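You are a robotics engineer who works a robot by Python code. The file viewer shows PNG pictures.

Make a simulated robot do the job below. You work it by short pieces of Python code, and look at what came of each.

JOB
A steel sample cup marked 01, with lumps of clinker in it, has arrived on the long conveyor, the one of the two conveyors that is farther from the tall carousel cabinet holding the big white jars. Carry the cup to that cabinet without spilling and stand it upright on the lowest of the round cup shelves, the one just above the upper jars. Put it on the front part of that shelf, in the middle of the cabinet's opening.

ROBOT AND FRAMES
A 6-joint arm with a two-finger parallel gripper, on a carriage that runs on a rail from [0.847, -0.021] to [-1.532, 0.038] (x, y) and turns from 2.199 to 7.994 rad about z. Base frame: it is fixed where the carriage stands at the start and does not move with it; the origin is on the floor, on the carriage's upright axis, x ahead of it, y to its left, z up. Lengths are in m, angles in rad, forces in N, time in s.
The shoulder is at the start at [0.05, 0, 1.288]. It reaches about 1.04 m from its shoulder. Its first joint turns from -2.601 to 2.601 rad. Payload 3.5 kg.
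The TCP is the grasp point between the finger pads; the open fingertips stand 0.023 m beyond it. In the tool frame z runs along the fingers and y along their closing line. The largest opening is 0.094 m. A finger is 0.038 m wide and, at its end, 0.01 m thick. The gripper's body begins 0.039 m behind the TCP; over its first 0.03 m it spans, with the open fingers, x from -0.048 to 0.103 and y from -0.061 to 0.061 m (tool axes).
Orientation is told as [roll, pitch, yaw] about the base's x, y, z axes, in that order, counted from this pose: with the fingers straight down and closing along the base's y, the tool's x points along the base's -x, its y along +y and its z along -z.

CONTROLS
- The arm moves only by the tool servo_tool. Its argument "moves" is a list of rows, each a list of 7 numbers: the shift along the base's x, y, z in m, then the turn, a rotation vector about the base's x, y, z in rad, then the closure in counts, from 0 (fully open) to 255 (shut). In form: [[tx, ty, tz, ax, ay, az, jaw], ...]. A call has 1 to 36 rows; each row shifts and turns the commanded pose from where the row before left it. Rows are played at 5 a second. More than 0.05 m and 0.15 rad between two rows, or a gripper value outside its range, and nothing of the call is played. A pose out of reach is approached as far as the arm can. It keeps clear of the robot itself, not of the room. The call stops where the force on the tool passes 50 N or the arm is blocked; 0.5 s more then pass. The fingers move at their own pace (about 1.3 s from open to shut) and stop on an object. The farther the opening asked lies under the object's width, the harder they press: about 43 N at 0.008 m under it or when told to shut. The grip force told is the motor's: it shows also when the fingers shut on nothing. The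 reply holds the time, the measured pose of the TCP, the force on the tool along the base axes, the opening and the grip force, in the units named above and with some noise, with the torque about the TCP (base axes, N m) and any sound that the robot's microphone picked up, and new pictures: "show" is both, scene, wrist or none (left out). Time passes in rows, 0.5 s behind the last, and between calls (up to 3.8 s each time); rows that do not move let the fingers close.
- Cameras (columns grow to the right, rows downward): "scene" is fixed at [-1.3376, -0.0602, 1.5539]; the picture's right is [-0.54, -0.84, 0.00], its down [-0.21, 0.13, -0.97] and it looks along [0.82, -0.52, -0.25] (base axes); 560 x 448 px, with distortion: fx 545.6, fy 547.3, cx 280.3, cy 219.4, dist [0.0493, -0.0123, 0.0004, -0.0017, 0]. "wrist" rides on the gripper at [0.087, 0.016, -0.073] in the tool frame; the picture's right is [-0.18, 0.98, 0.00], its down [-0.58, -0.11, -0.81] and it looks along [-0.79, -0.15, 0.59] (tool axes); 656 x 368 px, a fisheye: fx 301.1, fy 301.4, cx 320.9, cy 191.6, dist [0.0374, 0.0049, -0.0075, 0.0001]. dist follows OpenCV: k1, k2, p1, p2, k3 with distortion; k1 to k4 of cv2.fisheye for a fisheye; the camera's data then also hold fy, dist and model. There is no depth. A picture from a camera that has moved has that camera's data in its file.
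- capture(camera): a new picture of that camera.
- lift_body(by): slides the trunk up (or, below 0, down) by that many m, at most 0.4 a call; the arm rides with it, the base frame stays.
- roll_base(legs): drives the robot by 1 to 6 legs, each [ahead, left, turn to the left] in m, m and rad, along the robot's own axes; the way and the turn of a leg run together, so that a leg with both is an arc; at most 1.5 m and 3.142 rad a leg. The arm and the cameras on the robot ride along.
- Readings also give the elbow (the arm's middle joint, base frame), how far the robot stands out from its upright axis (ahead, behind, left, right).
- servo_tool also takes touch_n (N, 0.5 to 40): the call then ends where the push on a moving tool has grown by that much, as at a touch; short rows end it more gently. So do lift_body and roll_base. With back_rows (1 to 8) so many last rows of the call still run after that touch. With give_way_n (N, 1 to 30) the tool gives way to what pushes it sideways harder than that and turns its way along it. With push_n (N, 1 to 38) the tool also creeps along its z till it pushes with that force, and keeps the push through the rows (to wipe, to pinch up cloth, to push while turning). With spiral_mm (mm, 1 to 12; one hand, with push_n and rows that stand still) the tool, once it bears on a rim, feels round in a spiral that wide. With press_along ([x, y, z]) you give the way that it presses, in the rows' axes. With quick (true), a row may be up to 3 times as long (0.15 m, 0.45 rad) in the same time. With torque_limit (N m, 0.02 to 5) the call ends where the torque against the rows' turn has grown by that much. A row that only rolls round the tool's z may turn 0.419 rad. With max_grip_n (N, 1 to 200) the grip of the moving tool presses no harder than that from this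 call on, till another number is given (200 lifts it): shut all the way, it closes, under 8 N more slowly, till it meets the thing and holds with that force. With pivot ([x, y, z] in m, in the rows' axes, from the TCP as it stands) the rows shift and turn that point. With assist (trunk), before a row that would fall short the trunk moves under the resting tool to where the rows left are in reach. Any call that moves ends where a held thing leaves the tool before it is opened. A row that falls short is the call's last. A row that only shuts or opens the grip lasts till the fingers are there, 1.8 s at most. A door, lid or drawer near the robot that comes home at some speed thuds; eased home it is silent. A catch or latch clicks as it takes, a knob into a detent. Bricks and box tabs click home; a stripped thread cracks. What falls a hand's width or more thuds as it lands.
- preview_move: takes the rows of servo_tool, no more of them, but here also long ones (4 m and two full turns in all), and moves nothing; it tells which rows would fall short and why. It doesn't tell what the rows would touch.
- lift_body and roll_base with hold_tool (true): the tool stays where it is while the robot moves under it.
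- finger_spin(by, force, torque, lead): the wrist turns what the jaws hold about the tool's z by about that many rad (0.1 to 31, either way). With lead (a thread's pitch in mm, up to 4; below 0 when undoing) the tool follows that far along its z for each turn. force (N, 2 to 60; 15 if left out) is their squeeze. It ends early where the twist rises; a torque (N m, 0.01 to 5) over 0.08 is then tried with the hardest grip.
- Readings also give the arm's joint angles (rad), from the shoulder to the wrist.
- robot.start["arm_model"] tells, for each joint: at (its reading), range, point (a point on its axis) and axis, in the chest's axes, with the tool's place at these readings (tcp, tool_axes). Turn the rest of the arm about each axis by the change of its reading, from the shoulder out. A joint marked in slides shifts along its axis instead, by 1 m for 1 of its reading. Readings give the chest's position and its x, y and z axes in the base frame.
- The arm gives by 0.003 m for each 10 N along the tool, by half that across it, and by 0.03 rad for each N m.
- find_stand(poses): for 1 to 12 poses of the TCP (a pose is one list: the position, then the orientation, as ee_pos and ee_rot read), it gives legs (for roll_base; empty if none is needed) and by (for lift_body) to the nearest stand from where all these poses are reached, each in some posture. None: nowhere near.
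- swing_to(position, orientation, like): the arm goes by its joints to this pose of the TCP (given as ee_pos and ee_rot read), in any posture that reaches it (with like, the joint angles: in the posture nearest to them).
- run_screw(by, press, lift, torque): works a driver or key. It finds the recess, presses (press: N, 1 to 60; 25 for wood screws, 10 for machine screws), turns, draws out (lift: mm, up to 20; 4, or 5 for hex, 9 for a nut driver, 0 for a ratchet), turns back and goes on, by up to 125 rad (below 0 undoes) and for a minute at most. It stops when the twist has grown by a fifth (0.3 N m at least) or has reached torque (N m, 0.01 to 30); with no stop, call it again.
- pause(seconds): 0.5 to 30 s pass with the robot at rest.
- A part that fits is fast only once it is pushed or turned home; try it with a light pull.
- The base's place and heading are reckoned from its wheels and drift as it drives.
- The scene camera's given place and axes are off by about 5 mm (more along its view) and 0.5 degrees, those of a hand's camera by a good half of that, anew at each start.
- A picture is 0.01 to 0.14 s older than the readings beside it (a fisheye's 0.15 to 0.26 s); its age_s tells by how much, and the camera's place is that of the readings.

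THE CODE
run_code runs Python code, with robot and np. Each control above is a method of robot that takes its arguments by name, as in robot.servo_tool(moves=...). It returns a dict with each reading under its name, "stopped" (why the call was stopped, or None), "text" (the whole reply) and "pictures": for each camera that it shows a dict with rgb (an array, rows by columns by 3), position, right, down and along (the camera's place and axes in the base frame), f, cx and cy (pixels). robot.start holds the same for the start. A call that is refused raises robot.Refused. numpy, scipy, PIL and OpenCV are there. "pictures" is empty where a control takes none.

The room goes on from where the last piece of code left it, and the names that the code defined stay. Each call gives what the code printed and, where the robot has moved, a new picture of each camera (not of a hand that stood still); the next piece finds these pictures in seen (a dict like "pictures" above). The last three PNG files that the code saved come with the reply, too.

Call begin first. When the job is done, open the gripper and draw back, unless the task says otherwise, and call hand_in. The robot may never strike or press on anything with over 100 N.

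Request:
begin()

```text
The code runs in /workdir/runs/start0.
clock: 0.0
ee_pos: [0.5715, -0.4818, 1.1149]
ee_rot: [0.0, -0.001, 0.0]
force: [-0.1, -0.2, -0.3]
ft_torque: [0.03, 0.02, 0.03]
width: 0.0938
grasp_force: 0.1
joint angles: [0.745, 0.0, 0.133, 0.178, 0.0, -1.571, -0.745]
elbow: [0.4966, -0.4146, 1.2899]
trunk travel left (down, up): [-0.813, 0.157]
robot x, y, heading: [0.0017, 0.0011, -0.003]
stands out: [1.06, 1.745, 0.22, 0.543]
chest position: [0.0005, -0.0001, 1.2877]
chest axes: [[1.0, 0.0, 0.0], [0.0, 1.0, 0.0], [0.0, 0.0, 1.0]]
at 0 s; pictures: scene, wrist
```

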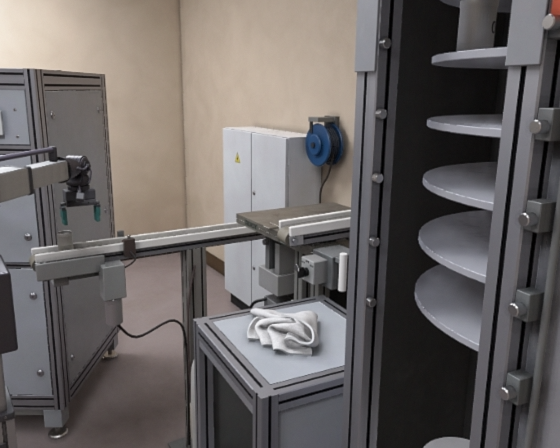

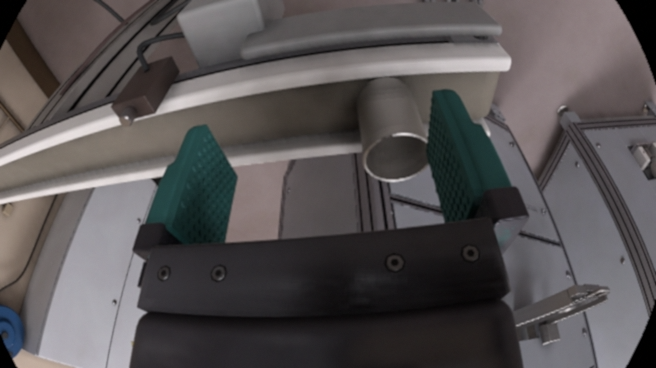

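```python
import json, cv2
from PIL import Image
s=robot.start
for k,v in s.items():
    if k!='pictures': print(k, v)
for c,p in s['pictures'].items():
    print(c,{k:v for k,v in p.items() if k!='rgb'})
Image.fromarray(s['pictures']['scene']['rgb']).resize((1680,1344),Image.LANCZOS).save('s0.png')
Image.fromarray(s['pictures']['wrist']['rgb']).resize((1640,920),Image.LANCZOS).save('w0.png')
print([m for m in dir(robot) if not m.startswith('_')])
```

```text
stopped None
text clock: 0.0
ee_pos: [0.5715, -0.4818, 1.1149]
ee_rot: [0.0, -0.001, 0.0]
force: [-0.1, -0.2, -0.3]
ft_torque: [0.03, 0.02, 0.03]
width: 0.0938
grasp_force: 0.1
joint angles: [0.745, 0.0, 0.133, 0.178, 0.0, -1.571, -0.745]
elbow: [0.4966, -0.4146, 1.2899]
trunk travel left (down, up): [-0.813, 0.157]
robot x, y, heading: [0.0017, 0.0011, -0.003]
stands out: [1.06, 1.745, 0.22, 0.543]
chest position: [0.0005, -0.0001, 1.2877]
chest axes: [[1.0, 0.0, 0.0], [0.0, 1.0, 0.0], [0.0, 0.0, 1.0]]
clock 0.0
ee_pos [0.5715, -0.4818, 1.1149]
ee_rot [0.0, -0.001, 0.0]
force [-0.1, -0.2, -0.3]
ft_torque [0.03, 0.02, 0.03]
width 0.0938
grasp_force 0.1
joint angles [0.745, 0.0, 0.133, 0.178, 0.0, -1.571, -0.745]
elbow [0.4966, -0.4146, 1.2899]
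trunk travel left (down, up) [-0.813, 0.157]
robot x, y, heading [0.0017, 0.0011, -0.003]
stands out [1.06, 1.745, 0.22, 0.543]
chest position [0.0005, -0.0001, 1.2877]
chest axes [[1.0, 0.0, 0.0], [0.0, 1.0, 0.0], [0.0, 0.0, 1.0]]
arm_model {'at': [0.7456, 0.0, 0.13247, 0.1775, 0.0, -1.5708, -0.74543], 'range': [[-2.56563, 2.56563], [0.0, 0.0], [0.0, 0.24435], [0.0, 0.24435], [-2.86234, 2.86234], [-2.00713, 2.00713], [-3.00197, 3.00197]], 'point': [[0.05, 0.0, -0.11], [0.05, 0.0, 0.0], [0.353, -0.2798, 0.0], [0.4981, -0.4137, 0.0], [0.4981, -0.4137, 0.0], [0.5716, -0.4816, 0.0], [0.5716, -0.4816, -0.065]], 'axis': [[0.0, 0.0, -1.0], [0.0, 0.0, 0.0], [0.7347, -0.6784, 0.0], [0.7347, -0.6784, 0.0], [0.7347, -0.6784, 0.0], [-0.6784, -0.7347, 0.0001], [0.0, 0.0, -1.0]], 'slides': [False, False, True, True, False, False, False], 'tcp': [0.5716, -0.4816, -0.172], 'tool_axes': [[-1.0, 0.0, 0.0], [0.0, 1.0, 0.0], [0.0, 0.0, -1.0]]}
scene {'position': array([-1.3376, -0.0602,  1.5539]), 'right': array([-0.5359, -0.8443,  0.    ]), 'down': array([-0.2077,  0.1318, -0.9693]), 'along': array([ 0.8183, -0.5195, -0.246 ]), 'f': 545.6, 'cx': 280.3, 'cy': 219.4, 'fy': 547.3, 'dist': array([ 0.0493, -0.0123,  0.0004, -0.0017,  0.    ]), 'model': 'radial', 'age_s': 0.086}
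wrist {'position': array([ 0.4836, -0.4647,  1.1883]), 'right': array([ 1.841e-01,  9.829e-01, -2.000e-04]), 'down': array([ 0.5817, -0.1088,  0.8061]), 'along': array([ 0.7922, -0.1486, -0.5918]), 'f': 301.1, 'cx': 320.9, 'cy': 191.6, 'fy': 301.4, 'dist': array([ 0.0374,  0.0049, -0.0075,  0.0001]), 'model': 'fisheye', 'age_s': 0.23}
['Refused', 'start']
at 0 s; pictures: s0.png, w0.png
```

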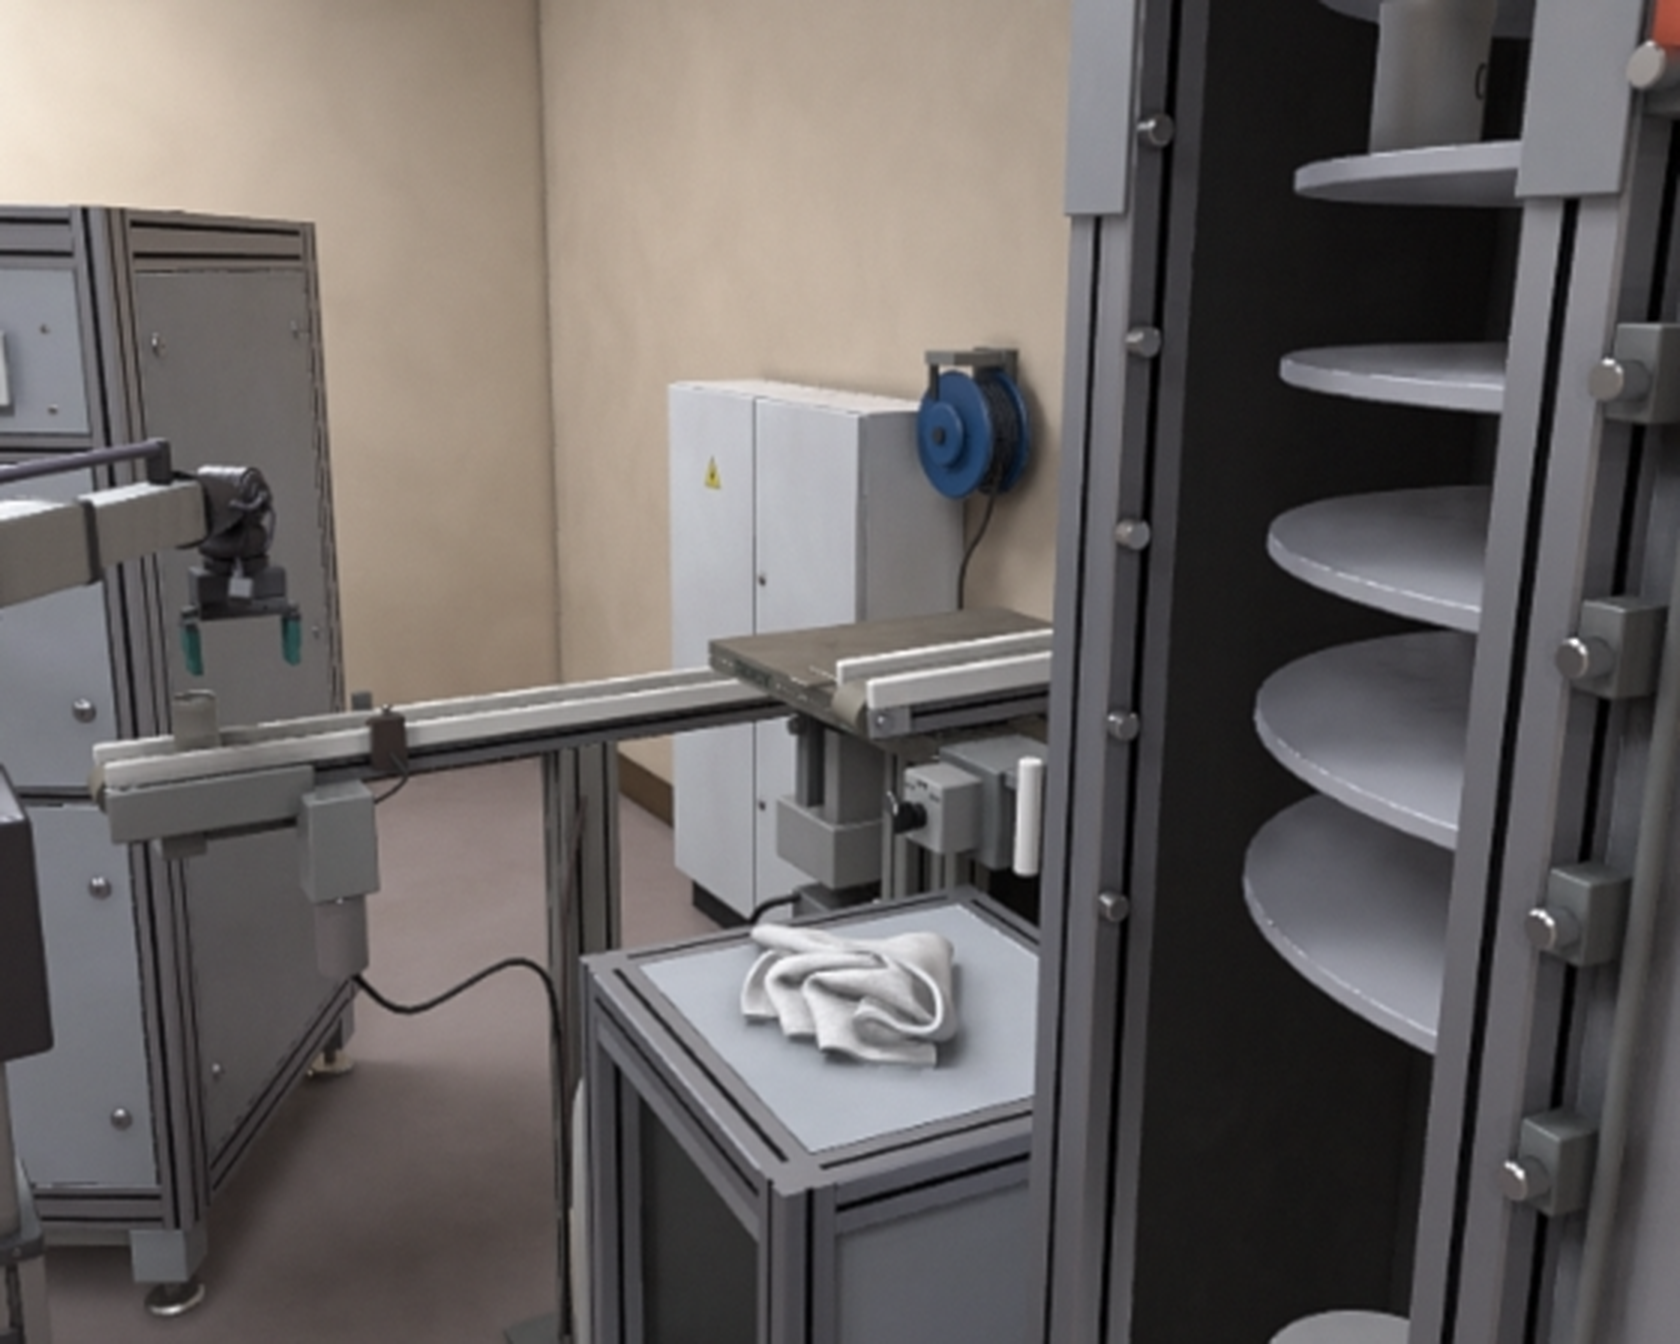

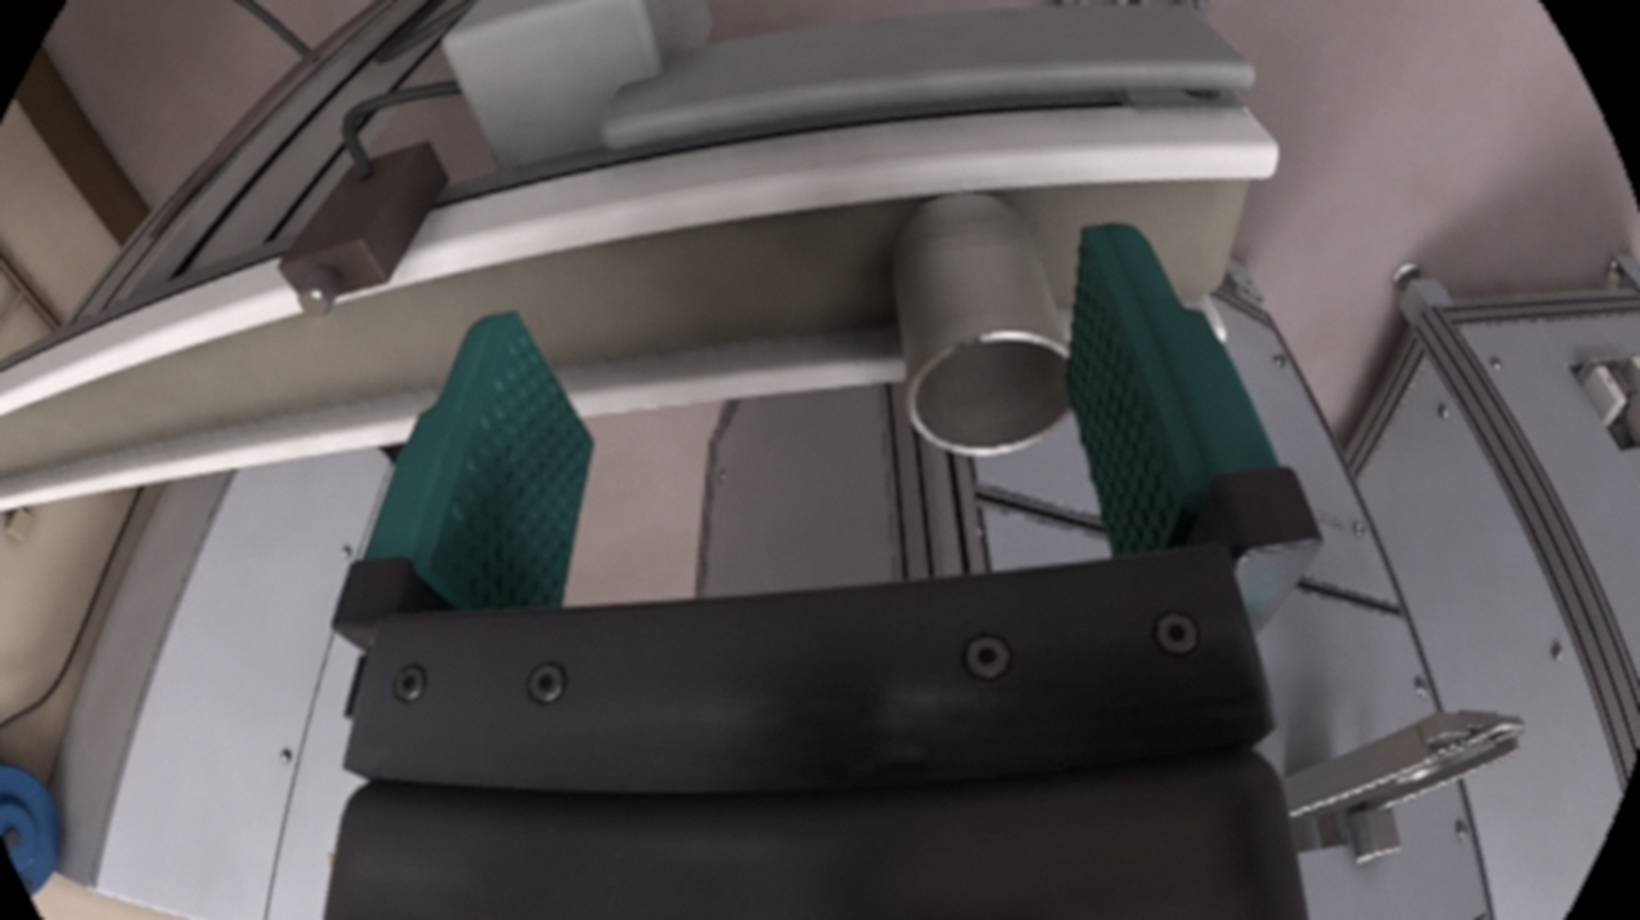

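```python
from scipy.spatial.transform import Rotation as Rot
from scipy.optimize import least_squares
np.set_printoptions(precision=4,suppress=True)
def Kof(p): return np.array([[p['f'],0,p['cx']],[0,p['fy'],p['cy']],[0,0,1.]])
def Rof(p): return np.array([p['right'],p['down'],p['along']]).T
def ray(p,u,v):
    if p['model']=='fisheye':
        x=(u-p['cx'])/p['f']; y=(v-p['cy'])/p['fy']; rd=np.hypot(x,y); k=p['dist']; th=rd
        for _ in range(30):
            th=rd/(1+k[0]*th**2+k[1]*th**4+k[2]*th**6+k[3]*th**8)
        d=np.array([np.sin(th)*x/max(rd,1e-9),np.sin(th)*y/max(rd,1e-9),np.cos(th)])
    else:
        q=cv2.undistortPoints(np.array([[[u,v]]],float),Kof(p),np.array(p['dist'],float))[0,0]
        d=np.array([q[0],q[1],1.])
    d=Rof(p)@d
    return d/np.linalg.norm(d)
def proj(p,P):
    P=np.atleast_2d(P); c=(P-p['position'])@Rof(p)
    if p['model']=='fisheye':
        r=np.hypot(c[:,0],c[:,1]); th=np.arctan2(r,c[:,2]); k=p['dist']
        rd=th*(1+k[0]*th**2+k[1]*th**4+k[2]*th**6+k[3]*th**8)
        return np.c_[p['cx']+p['f']*rd*c[:,0]/np.maximum(r,1e-9),p['cy']+p['fy']*rd*c[:,1]/np.maximum(r,1e-9)]
    return cv2.projectPoints(c.reshape(-1,1,3),np.zeros(3),np.zeros(3),Kof(p),np.array(p['dist'],float))[0].reshape(-1,2)
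def tri(obs):
    A=np.zeros((3,3));b=np.zeros(3)
    for p,u,v in obs:
        d=ray(p,u,v);M=np.eye(3)-np.outer(d,d);A+=M;b+=M@p['position']
    X=np.linalg.solve(A,b)
    return X,[np.round(proj(p,X)[0]-[u,v],1) for p,u,v in obs]
def atz(p,u,v,z):
    d=ray(p,u,v);return p['position']+d*(z-p['position'][2])/d[2]
R0=np.diag([-1.,1,-1])
def Rtool(rpy): return Rot.from_euler('xyz',rpy).as_matrix()@R0
def rpy_of(R): return Rot.from_matrix(R@R0.T).as_euler('xyz')
def big(p,name,k=2.5,box=None,gam=1.0):
    im=p['rgb']
    if gam!=1: im=(255*(im/255.)**gam).astype(np.uint8)
    im=Image.fromarray(im)
    if box: im=im.crop(box)
    im.resize((int(im.width*k),int(im.height*k)),Image.LANCZOS).save(name)
S0=s['pictures']['scene'];W0=s['pictures']['wrist']
print(tri([(S0,65,231.5),(W0,396,157)]))
print(proj(S0,[0.5715,-0.4818,1.1149]))
print('near rail end',tri([(S0,35.5,254),(W0,510,59)]))
print('sensor',tri([(S0,129,236),(W0,126,118)]))
for z in (1.1,1.15,1.2,1.25): print(z,atz(S0,415,293,z),atz(S0,478,350,z))
big(S0,'a.png',8,(0,140,160,300))
```

```text
(array([ 0.6703, -0.4318,  1.0264]), [array([1.8, 0.7]), array([6.9, 3.2])])
[[ 86.1422 211.6768]]
near rail end (array([ 0.6166, -0.3209,  0.9755]), [array([1.5, 0.9]), array([5.5, 3.7])])
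sensor (array([ 0.5835, -0.6336,  1.0113]), [array([ 2. , -2.5]), array([10.9, -8.9])])
1.1 [-0.5425 -0.9172  1.1   ] [-0.7875 -0.8164  1.1   ]
1.15 [-0.6301 -0.8228  1.15  ] [-0.8481 -0.7331  1.15  ]
1.2 [-0.7177 -0.7284  1.2   ] [-0.9087 -0.6498  1.2   ]
1.25 [-0.8053 -0.634   1.25  ] [-0.9693 -0.5665  1.25  ]
at 0 s; pictures: a.png
```

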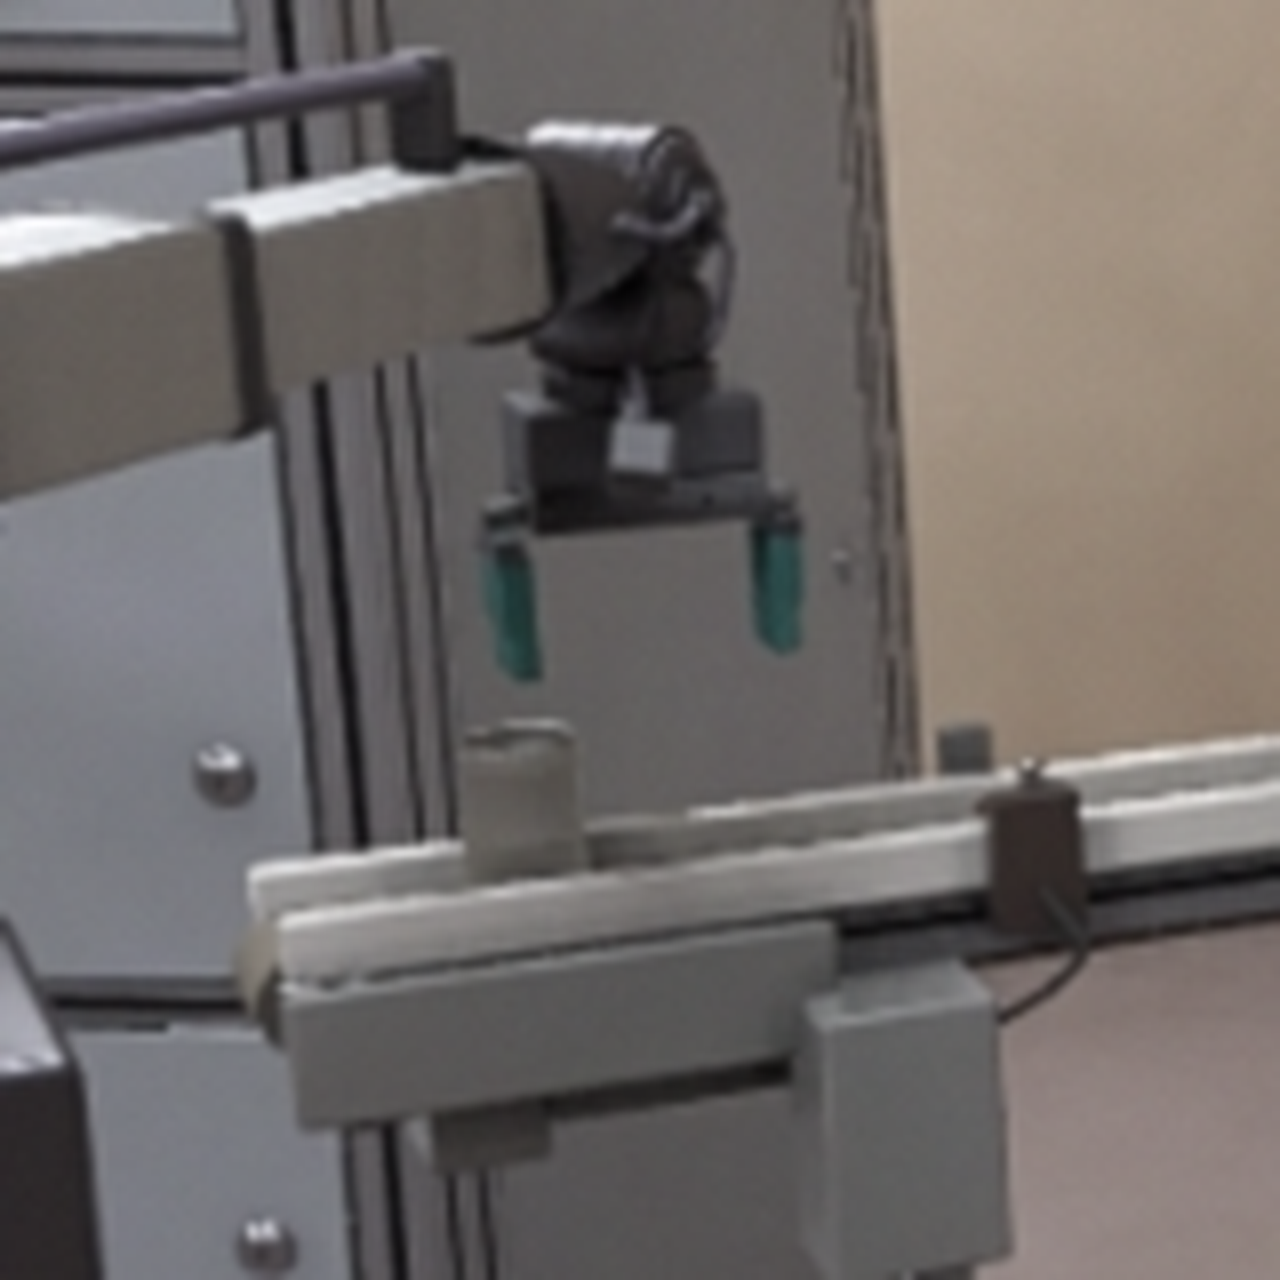

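```python
import pickle
last=dict(s); jaw=0
PICS={'S0':S0,'W0':W0}
def upd(r):
    global last
    last=r; return r
def brief(r):
    print('pos',r['ee_pos'],'rot',r['ee_rot'],'F',r['force'],'T',r.get('ft_torque'),'w',r['width'],'g',r['grasp_force'],'\n q',r['joint angles'],'trunk',r['trunk travel left (down, up)'],'base',r['robot x, y, heading'],'stop',r['stopped'])
def rows_to(pos=None,R=None,step=0.03,astep=0.1,j=None,frm=None):
    p0=np.array(last['ee_pos']);Rc=Rtool(last['ee_rot'])
    if frm is not None: p0,Rc=frm
    d=np.zeros(3) if pos is None else np.array(pos)-p0
    rv=np.zeros(3) if R is None else Rot.from_matrix(R@Rc.T).as_rotvec()
    n=int(max(1,np.ceil(np.linalg.norm(d)/step),np.ceil(np.linalg.norm(rv)/astep)))
    return [[*map(float,d/n),*map(float,rv/n),jaw if j is None else j] for _ in range(n)]
def go(pos=None,R=None,step=0.03,astep=0.1,**kw):
    rows=rows_to(pos,R,step,astep)
    for i in range(0,len(rows),36):
        r=upd(robot.servo_tool(moves=rows[i:i+36],**kw))
        if r['stopped']: break
    brief(r); return r
def cap(name,cam='wrist'):
    robot.pause(seconds=0.5)
    r=robot.capture(camera=cam); PICS[name]=r['pictures'][cam]; return PICS[name]
print(robot.preview_move(moves=[[0,0,0.1,0,0,0,0]])['text'])
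print(robot.preview_move(moves=[[0,0,0.03,0,0,0,0]])['text'])
r=upd(robot.lift_body(by=0.05)); print(r['text'])
go([0.53,-0.43,1.165]); big(cap('W1'),'a.png')
go([0.68,-0.43,1.165]); big(cap('W2'),'b.png')
```

```text
would fall short: row 1 (row 1: the arm can't take that pose from this posture; short by 0.101 m and 0.0 rad; the last pose is in reach with the trunk moved by 0.1 m; with assist the robot looks for a place from which the rows are in reach)
would fall short: row 1 (row 1: the arm can't take that pose from this posture; short by 0.03 m and 0.0 rad; no clear posture reaches the last pose from here; with assist the robot looks for a place from which the rows are in reach)
clock: 1.2
ee_pos: [0.5718, -0.4821, 1.1663]
ee_rot: [0.0, -0.001, 0.0]
force: [0.3, 0.0, -0.6]
ft_torque: [0.0, 0.02, -0.03]
width: 0.0938
grasp_force: 0.1
joint angles: [0.745, 0.0, 0.133, 0.178, 0.0, -1.571, -0.745]
elbow: [0.4974, -0.4139, 1.3356]
trunk travel left (down, up): [-0.863, 0.107]
robot x, y, heading: [0.0017, 0.0011, -0.003]
stands out: [1.06, 1.745, 0.22, 0.542]
chest position: [-0.0002, 0.0004, 1.3375]
chest axes: [[1.0, 0.0, 0.0], [0.0, 1.0, 0.0], [0.0, 0.0, 1.0]]
pos [0.5292, -0.4281, 1.1652] rot [-0.002, -0.001, 0.0] F [-0.3, 0.2, -0.3] T [0.02, 0.03, -0.01] w 0.0938 g 0.0 
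 q [0.73, 0.0, 0.099, 0.143, 0.0, -1.569, -0.73] trunk [-0.863, 0.107] base [0.0017, 0.0011, -0.003] stop None
pos [0.6797, -0.4325, 1.1662] rot [0.0, -0.001, 0.0] F [-0.5, -0.5, -0.6] T [0.02, 0.01, 0.01] w 0.0938 g 0.1 
 q [0.6, 0.0, 0.161, 0.202, 0.0, -1.571, -0.6] trunk [-0.863, 0.107] base [0.0017, 0.0011, -0.003] stop None
at 5 s; pictures: scene, wrist, a.png, b.png
```

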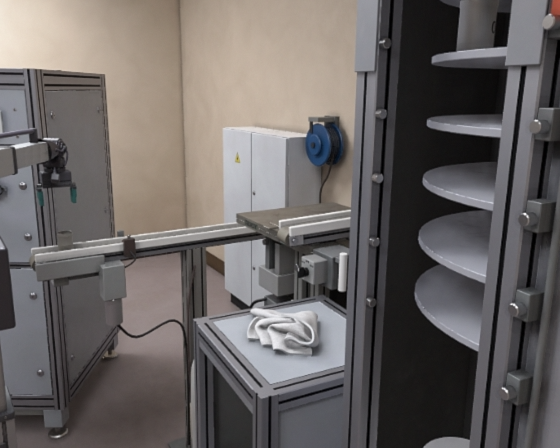

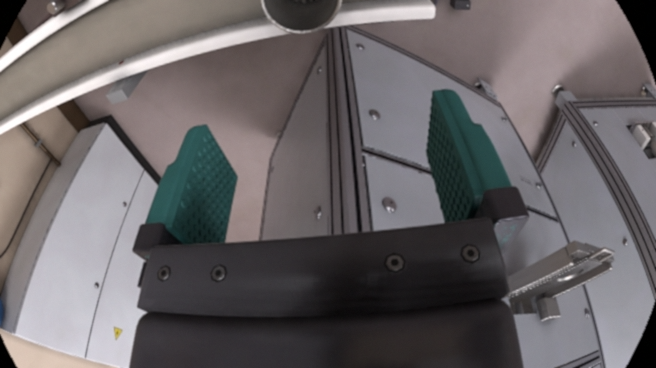

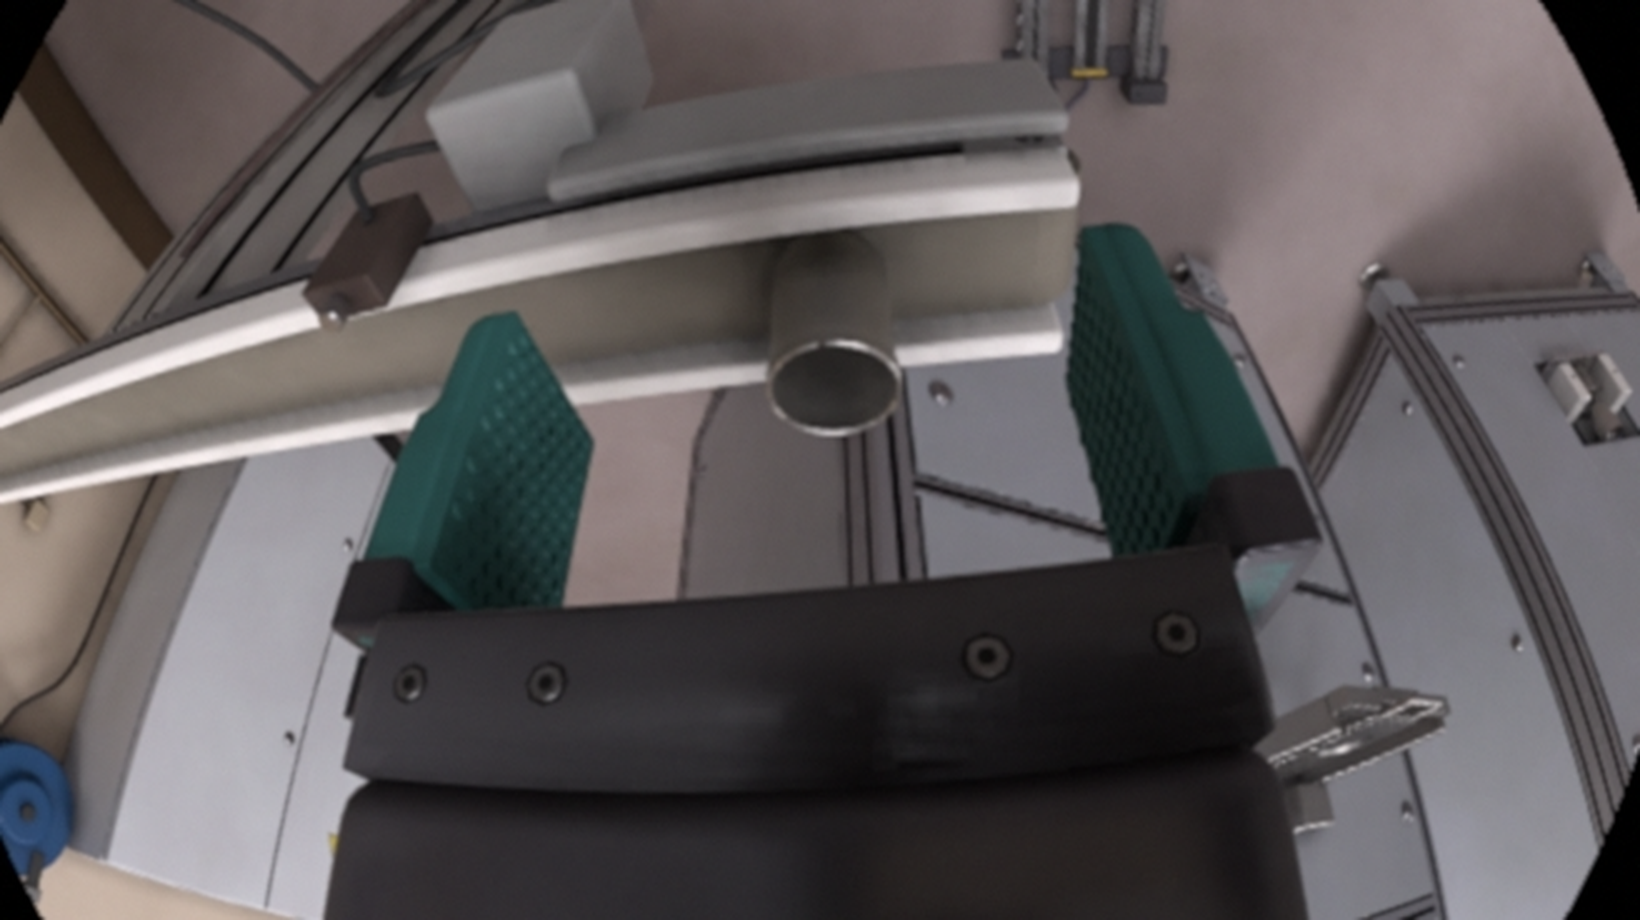

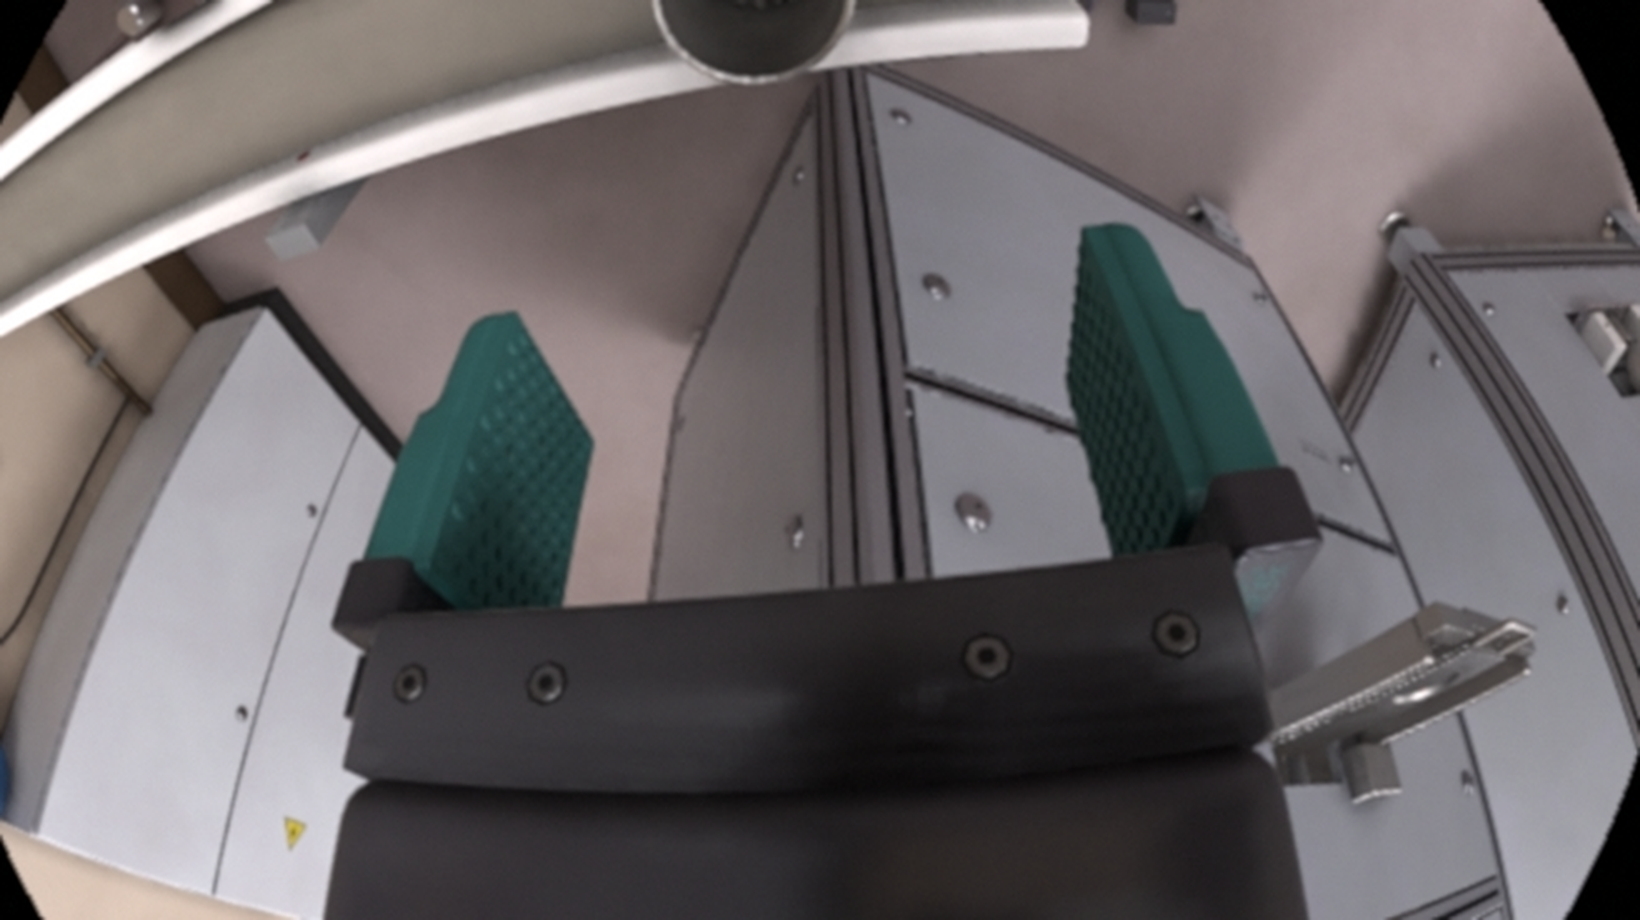

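```python
def sc(U,V,k=2.5,box=(0,0)): return ((U+.5)/k-.5+box[0],(V+.5)/k-.5+box[1])
def fitcircle(obs,x0):
    def res(x):
        out=[]
        for p,pts in obs:
            t=np.linspace(0,2*np.pi,1440)
            q=proj(p,np.c_[x[0]+x[3]*np.cos(t),x[1]+x[3]*np.sin(t),np.full_like(t,x[2])])
            for u,v in pts:
                P=atz(p,u,v,x[2]); dd=np.hypot(P[0]-x[0],P[1]-x[1])
                Q=np.array([x[0]+(P[0]-x[0])*x[3]/dd,x[1]+(P[1]-x[1])*x[3]/dd,x[2]])
                out.append(np.sign(dd-x[3])*np.min(np.hypot(q[:,0]-u,q[:,1]-v)))
        return np.array(out)
    r=least_squares(res,x0,diff_step=None,x_scale=0.01,jac='3-point')
    return r.x,np.round(r.fun,1)
obs=[(W0,[sc(*a) for a in [(907,402),(975,454),(1005,333),(940,352),(1040,432)]]),
 (PICS['W1'],[sc(*a) for a in [(767,385),(902,385),(835,340),(835,436)]]),
 (PICS['W2'],[sc(*a) for a in [(654,2),(755,83),(855,2),(690,62),(820,58)]])]
cx,res=fitcircle(obs,[0.67,-0.43,1.03,0.027]);print(cx,res)
W1=PICS['W1'];W2=PICS['W2']
print('far rail end far top corner',tri([(W1,*sc(1061,349)),(W2,*sc(1088,44))]))
print('near rail end',tri([(W0,*sc(1275,175)),(W1,*sc(1078,205))]))
print('sensor',tri([(W0,*sc(317,296)),(W1,*sc(333,316)),(W2,*sc(135,20))]))
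big(W1,'a.png',8,(270,60,450,190));big(W0,'b.png',8,(340,40,520,190))
```

```text
[ 0.6477 -0.4386  1.0433  0.0254] [ 1.1  1.6 -1.   0.1 -1.5  1.2 -0.8  0.6  1.  -1.3 -0.4  1.4 -0.9 -0.5]
far rail end far top corner (array([ 0.696 , -0.336 ,  0.9876]), [array([0.8, 0.1]), array([-1.1, -0.1])])
near rail end (array([ 0.6128, -0.3357,  0.9913]), [array([-0.1, -0.6]), array([0.1, 0.4])])
sensor (array([ 0.5859, -0.646 ,  1.0152]), [array([-0.6, -0.4]), array([0.2, 0.4]), array([ 0.3, -0.2])])
at 5 s; pictures: a.png, b.png
```

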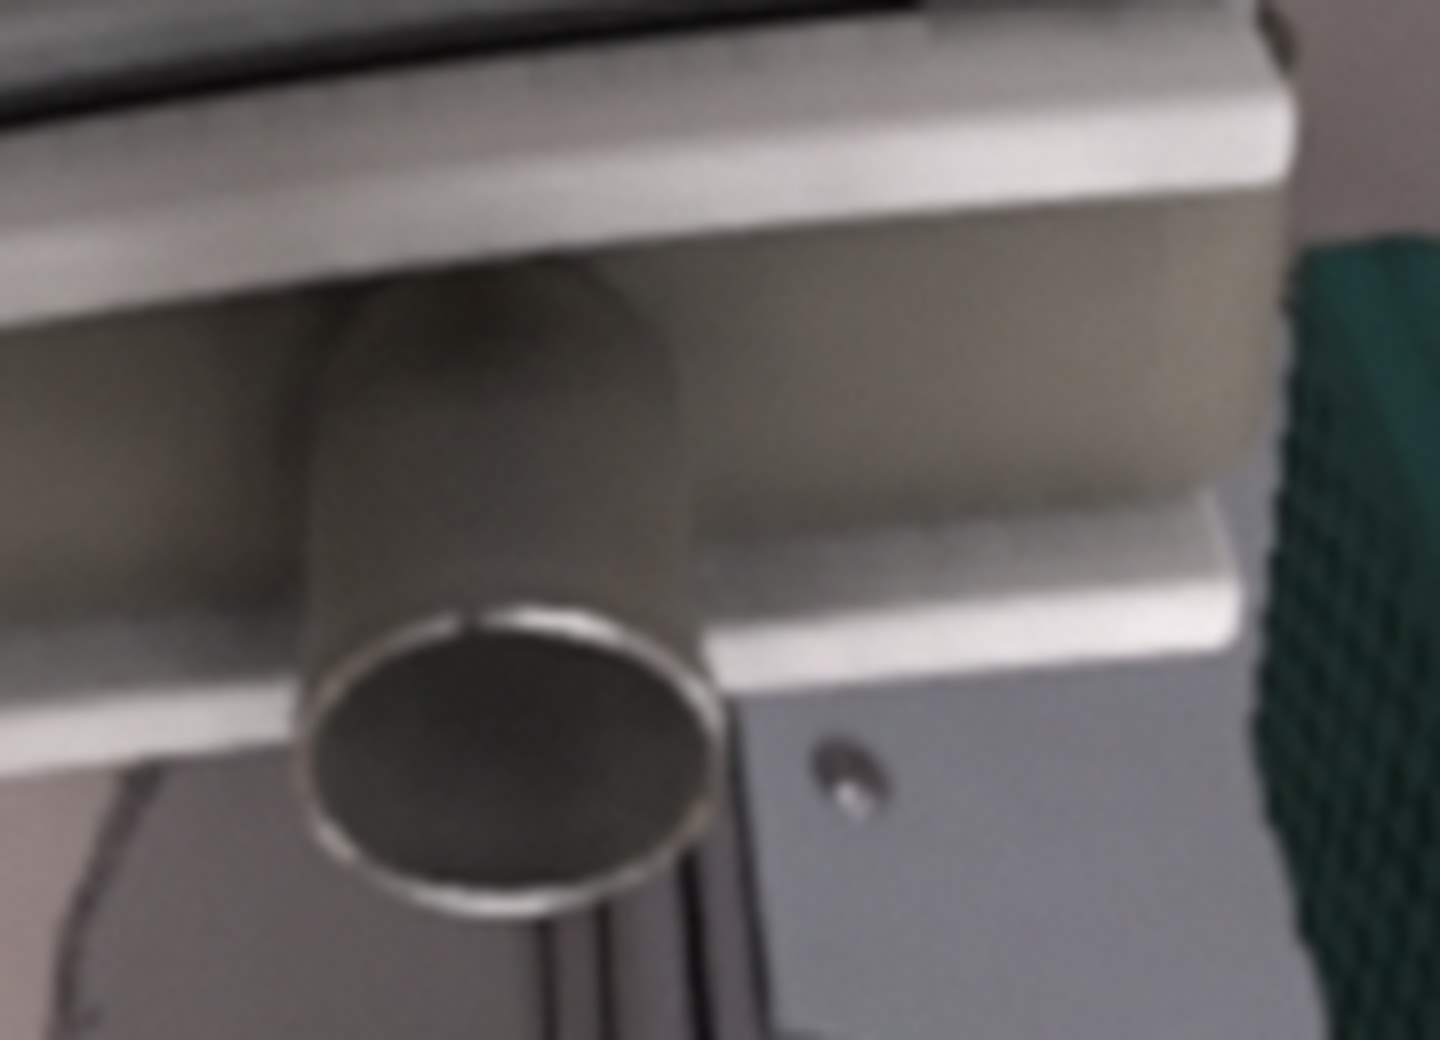

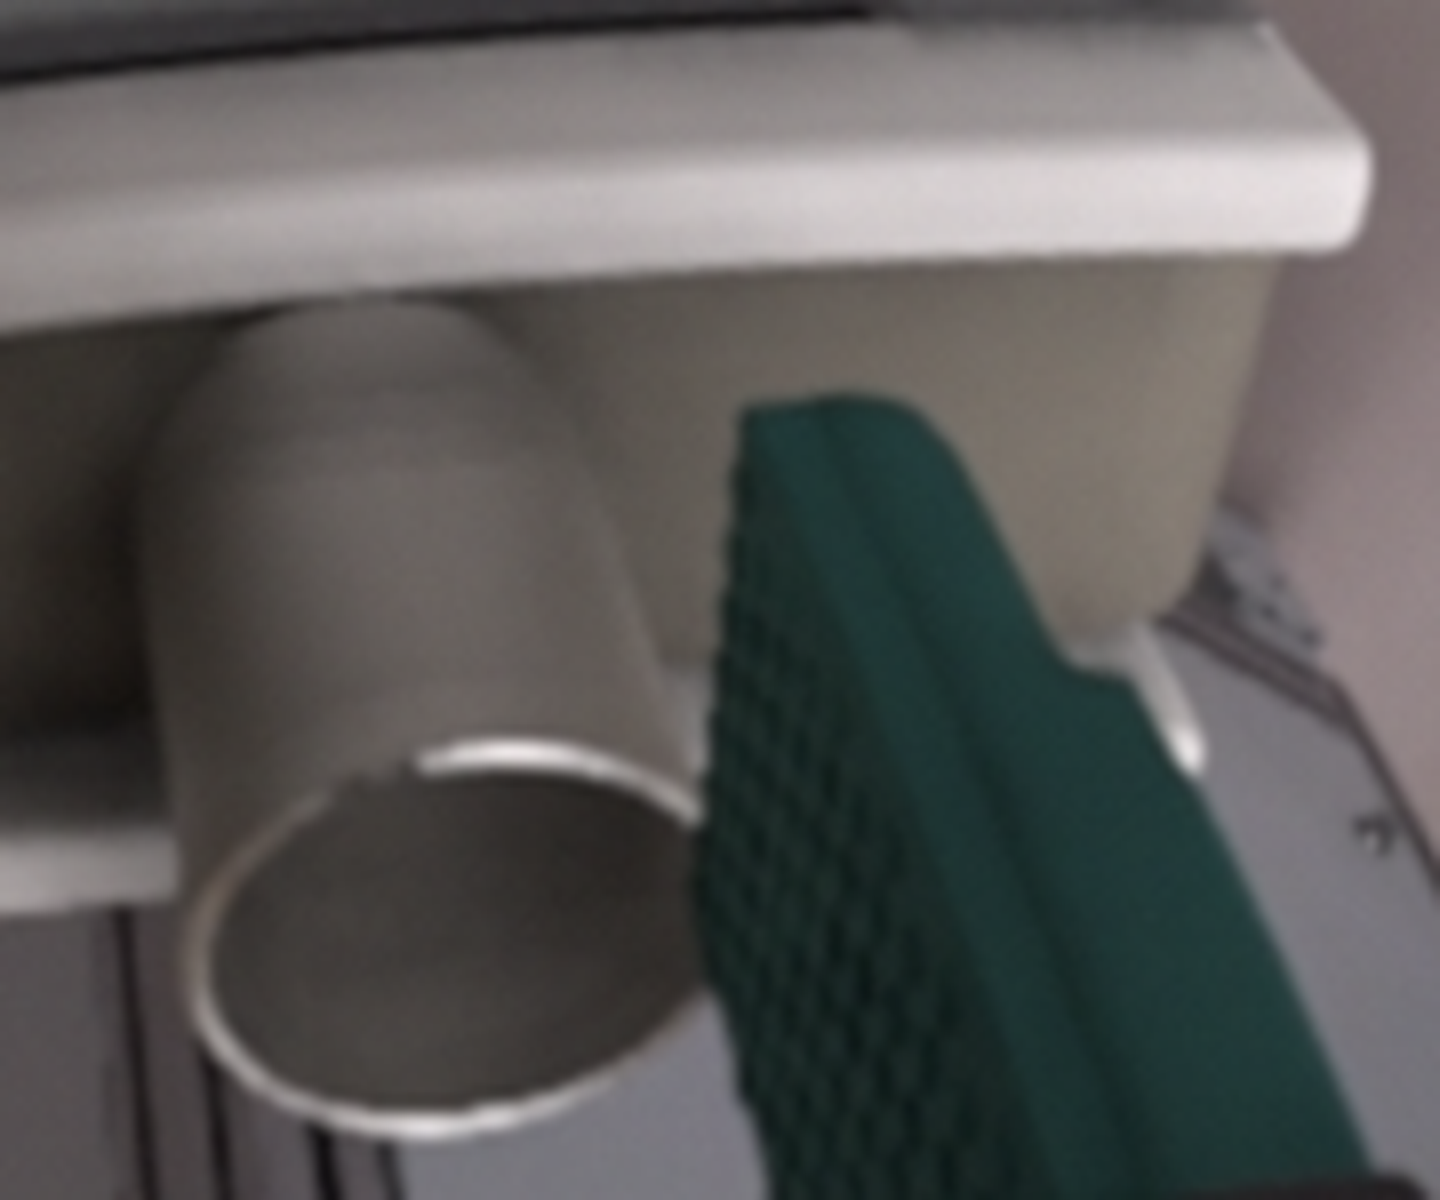

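```python
def Rz(a): return Rot.from_euler('z',a).as_matrix()
go([0.40,-0.26,1.166],Rtool([0,0,-0.64]))
big(cap('W3'),'a.png')
go([0.25,-0.38,1.166],Rtool([0,0,-1.1]))
go([0.05,-0.42,1.166],Rtool([0,0,-np.pi/2]))
big(cap('W4'),'b.png')
print(last['text'])
```

```text
pos [0.6385, -0.4056, 1.1663] rot [0.0, 0.0, -0.096] F [-0.3, -0.3, -0.1] T [0.0, -0.05, 0.0] w 0.0938 g 0.1 
 q [0.604, 0.0, 0.136, 0.178, 0.0, -1.571, -0.508] trunk [-0.863, 0.107] base [0.0017, 0.0011, -0.003] stop None
pos [0.2482, -0.3804, 1.1658] rot [0.003, -0.001, -1.098] F [-0.3, 0.1, -0.6] T [-0.06, 0.01, 0.0] w 0.0938 g 0.1 
 q [1.091, 0.0, 0.002, 0.026, 0.003, -1.569, 0.007] trunk [-0.863, 0.107] base [0.0017, 0.0011, -0.003] stop None
pos [0.1744, -0.3982, 1.1658] rot [0.003, 0.0, -1.28] F [0.5, 0.2, -0.3] T [0.03, -0.02, 0.03] w 0.0938 g 0.1 
 q [1.269, 0.0, 0.002, 0.014, 0.003, -1.571, 0.012] trunk [-0.863, 0.107] base [0.0017, 0.0011, -0.003] stop None
clock: 11.4
ee_pos: [0.1744, -0.3982, 1.1658]
ee_rot: [0.003, 0.0, -1.28]
force: [0.5, 0.2, -0.3]
ft_torque: [0.03, -0.02, 0.03]
width: 0.0938
grasp_force: 0.1
joint angles: [1.269, 0.0, 0.002, 0.014, 0.003, -1.571, 0.012]
elbow: [0.1453, -0.3007, 1.3389]
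out of reach, approached as far as the arm can: row 3 (row 3: joint 3 at its end (1 is at the shoulder); short by 0.01 m and 0.017 rad)
joints allow a turn about the tool's z of: [2.967, -2.967]
trunk travel left (down, up): [-0.863, 0.107]
robot x, y, heading: [0.0017, 0.0011, -0.003]
stands out: [1.06, 1.745, 0.22, 0.448]
chest position: [-0.0002, 0.0004, 1.3372]
chest axes: [[1.0, 0.0, -0.0001], [0.0, 1.0, 0.0], [0.0001, 0.0, 1.0]]
at 12 s; pictures: scene, wrist, a.png, b.png
```

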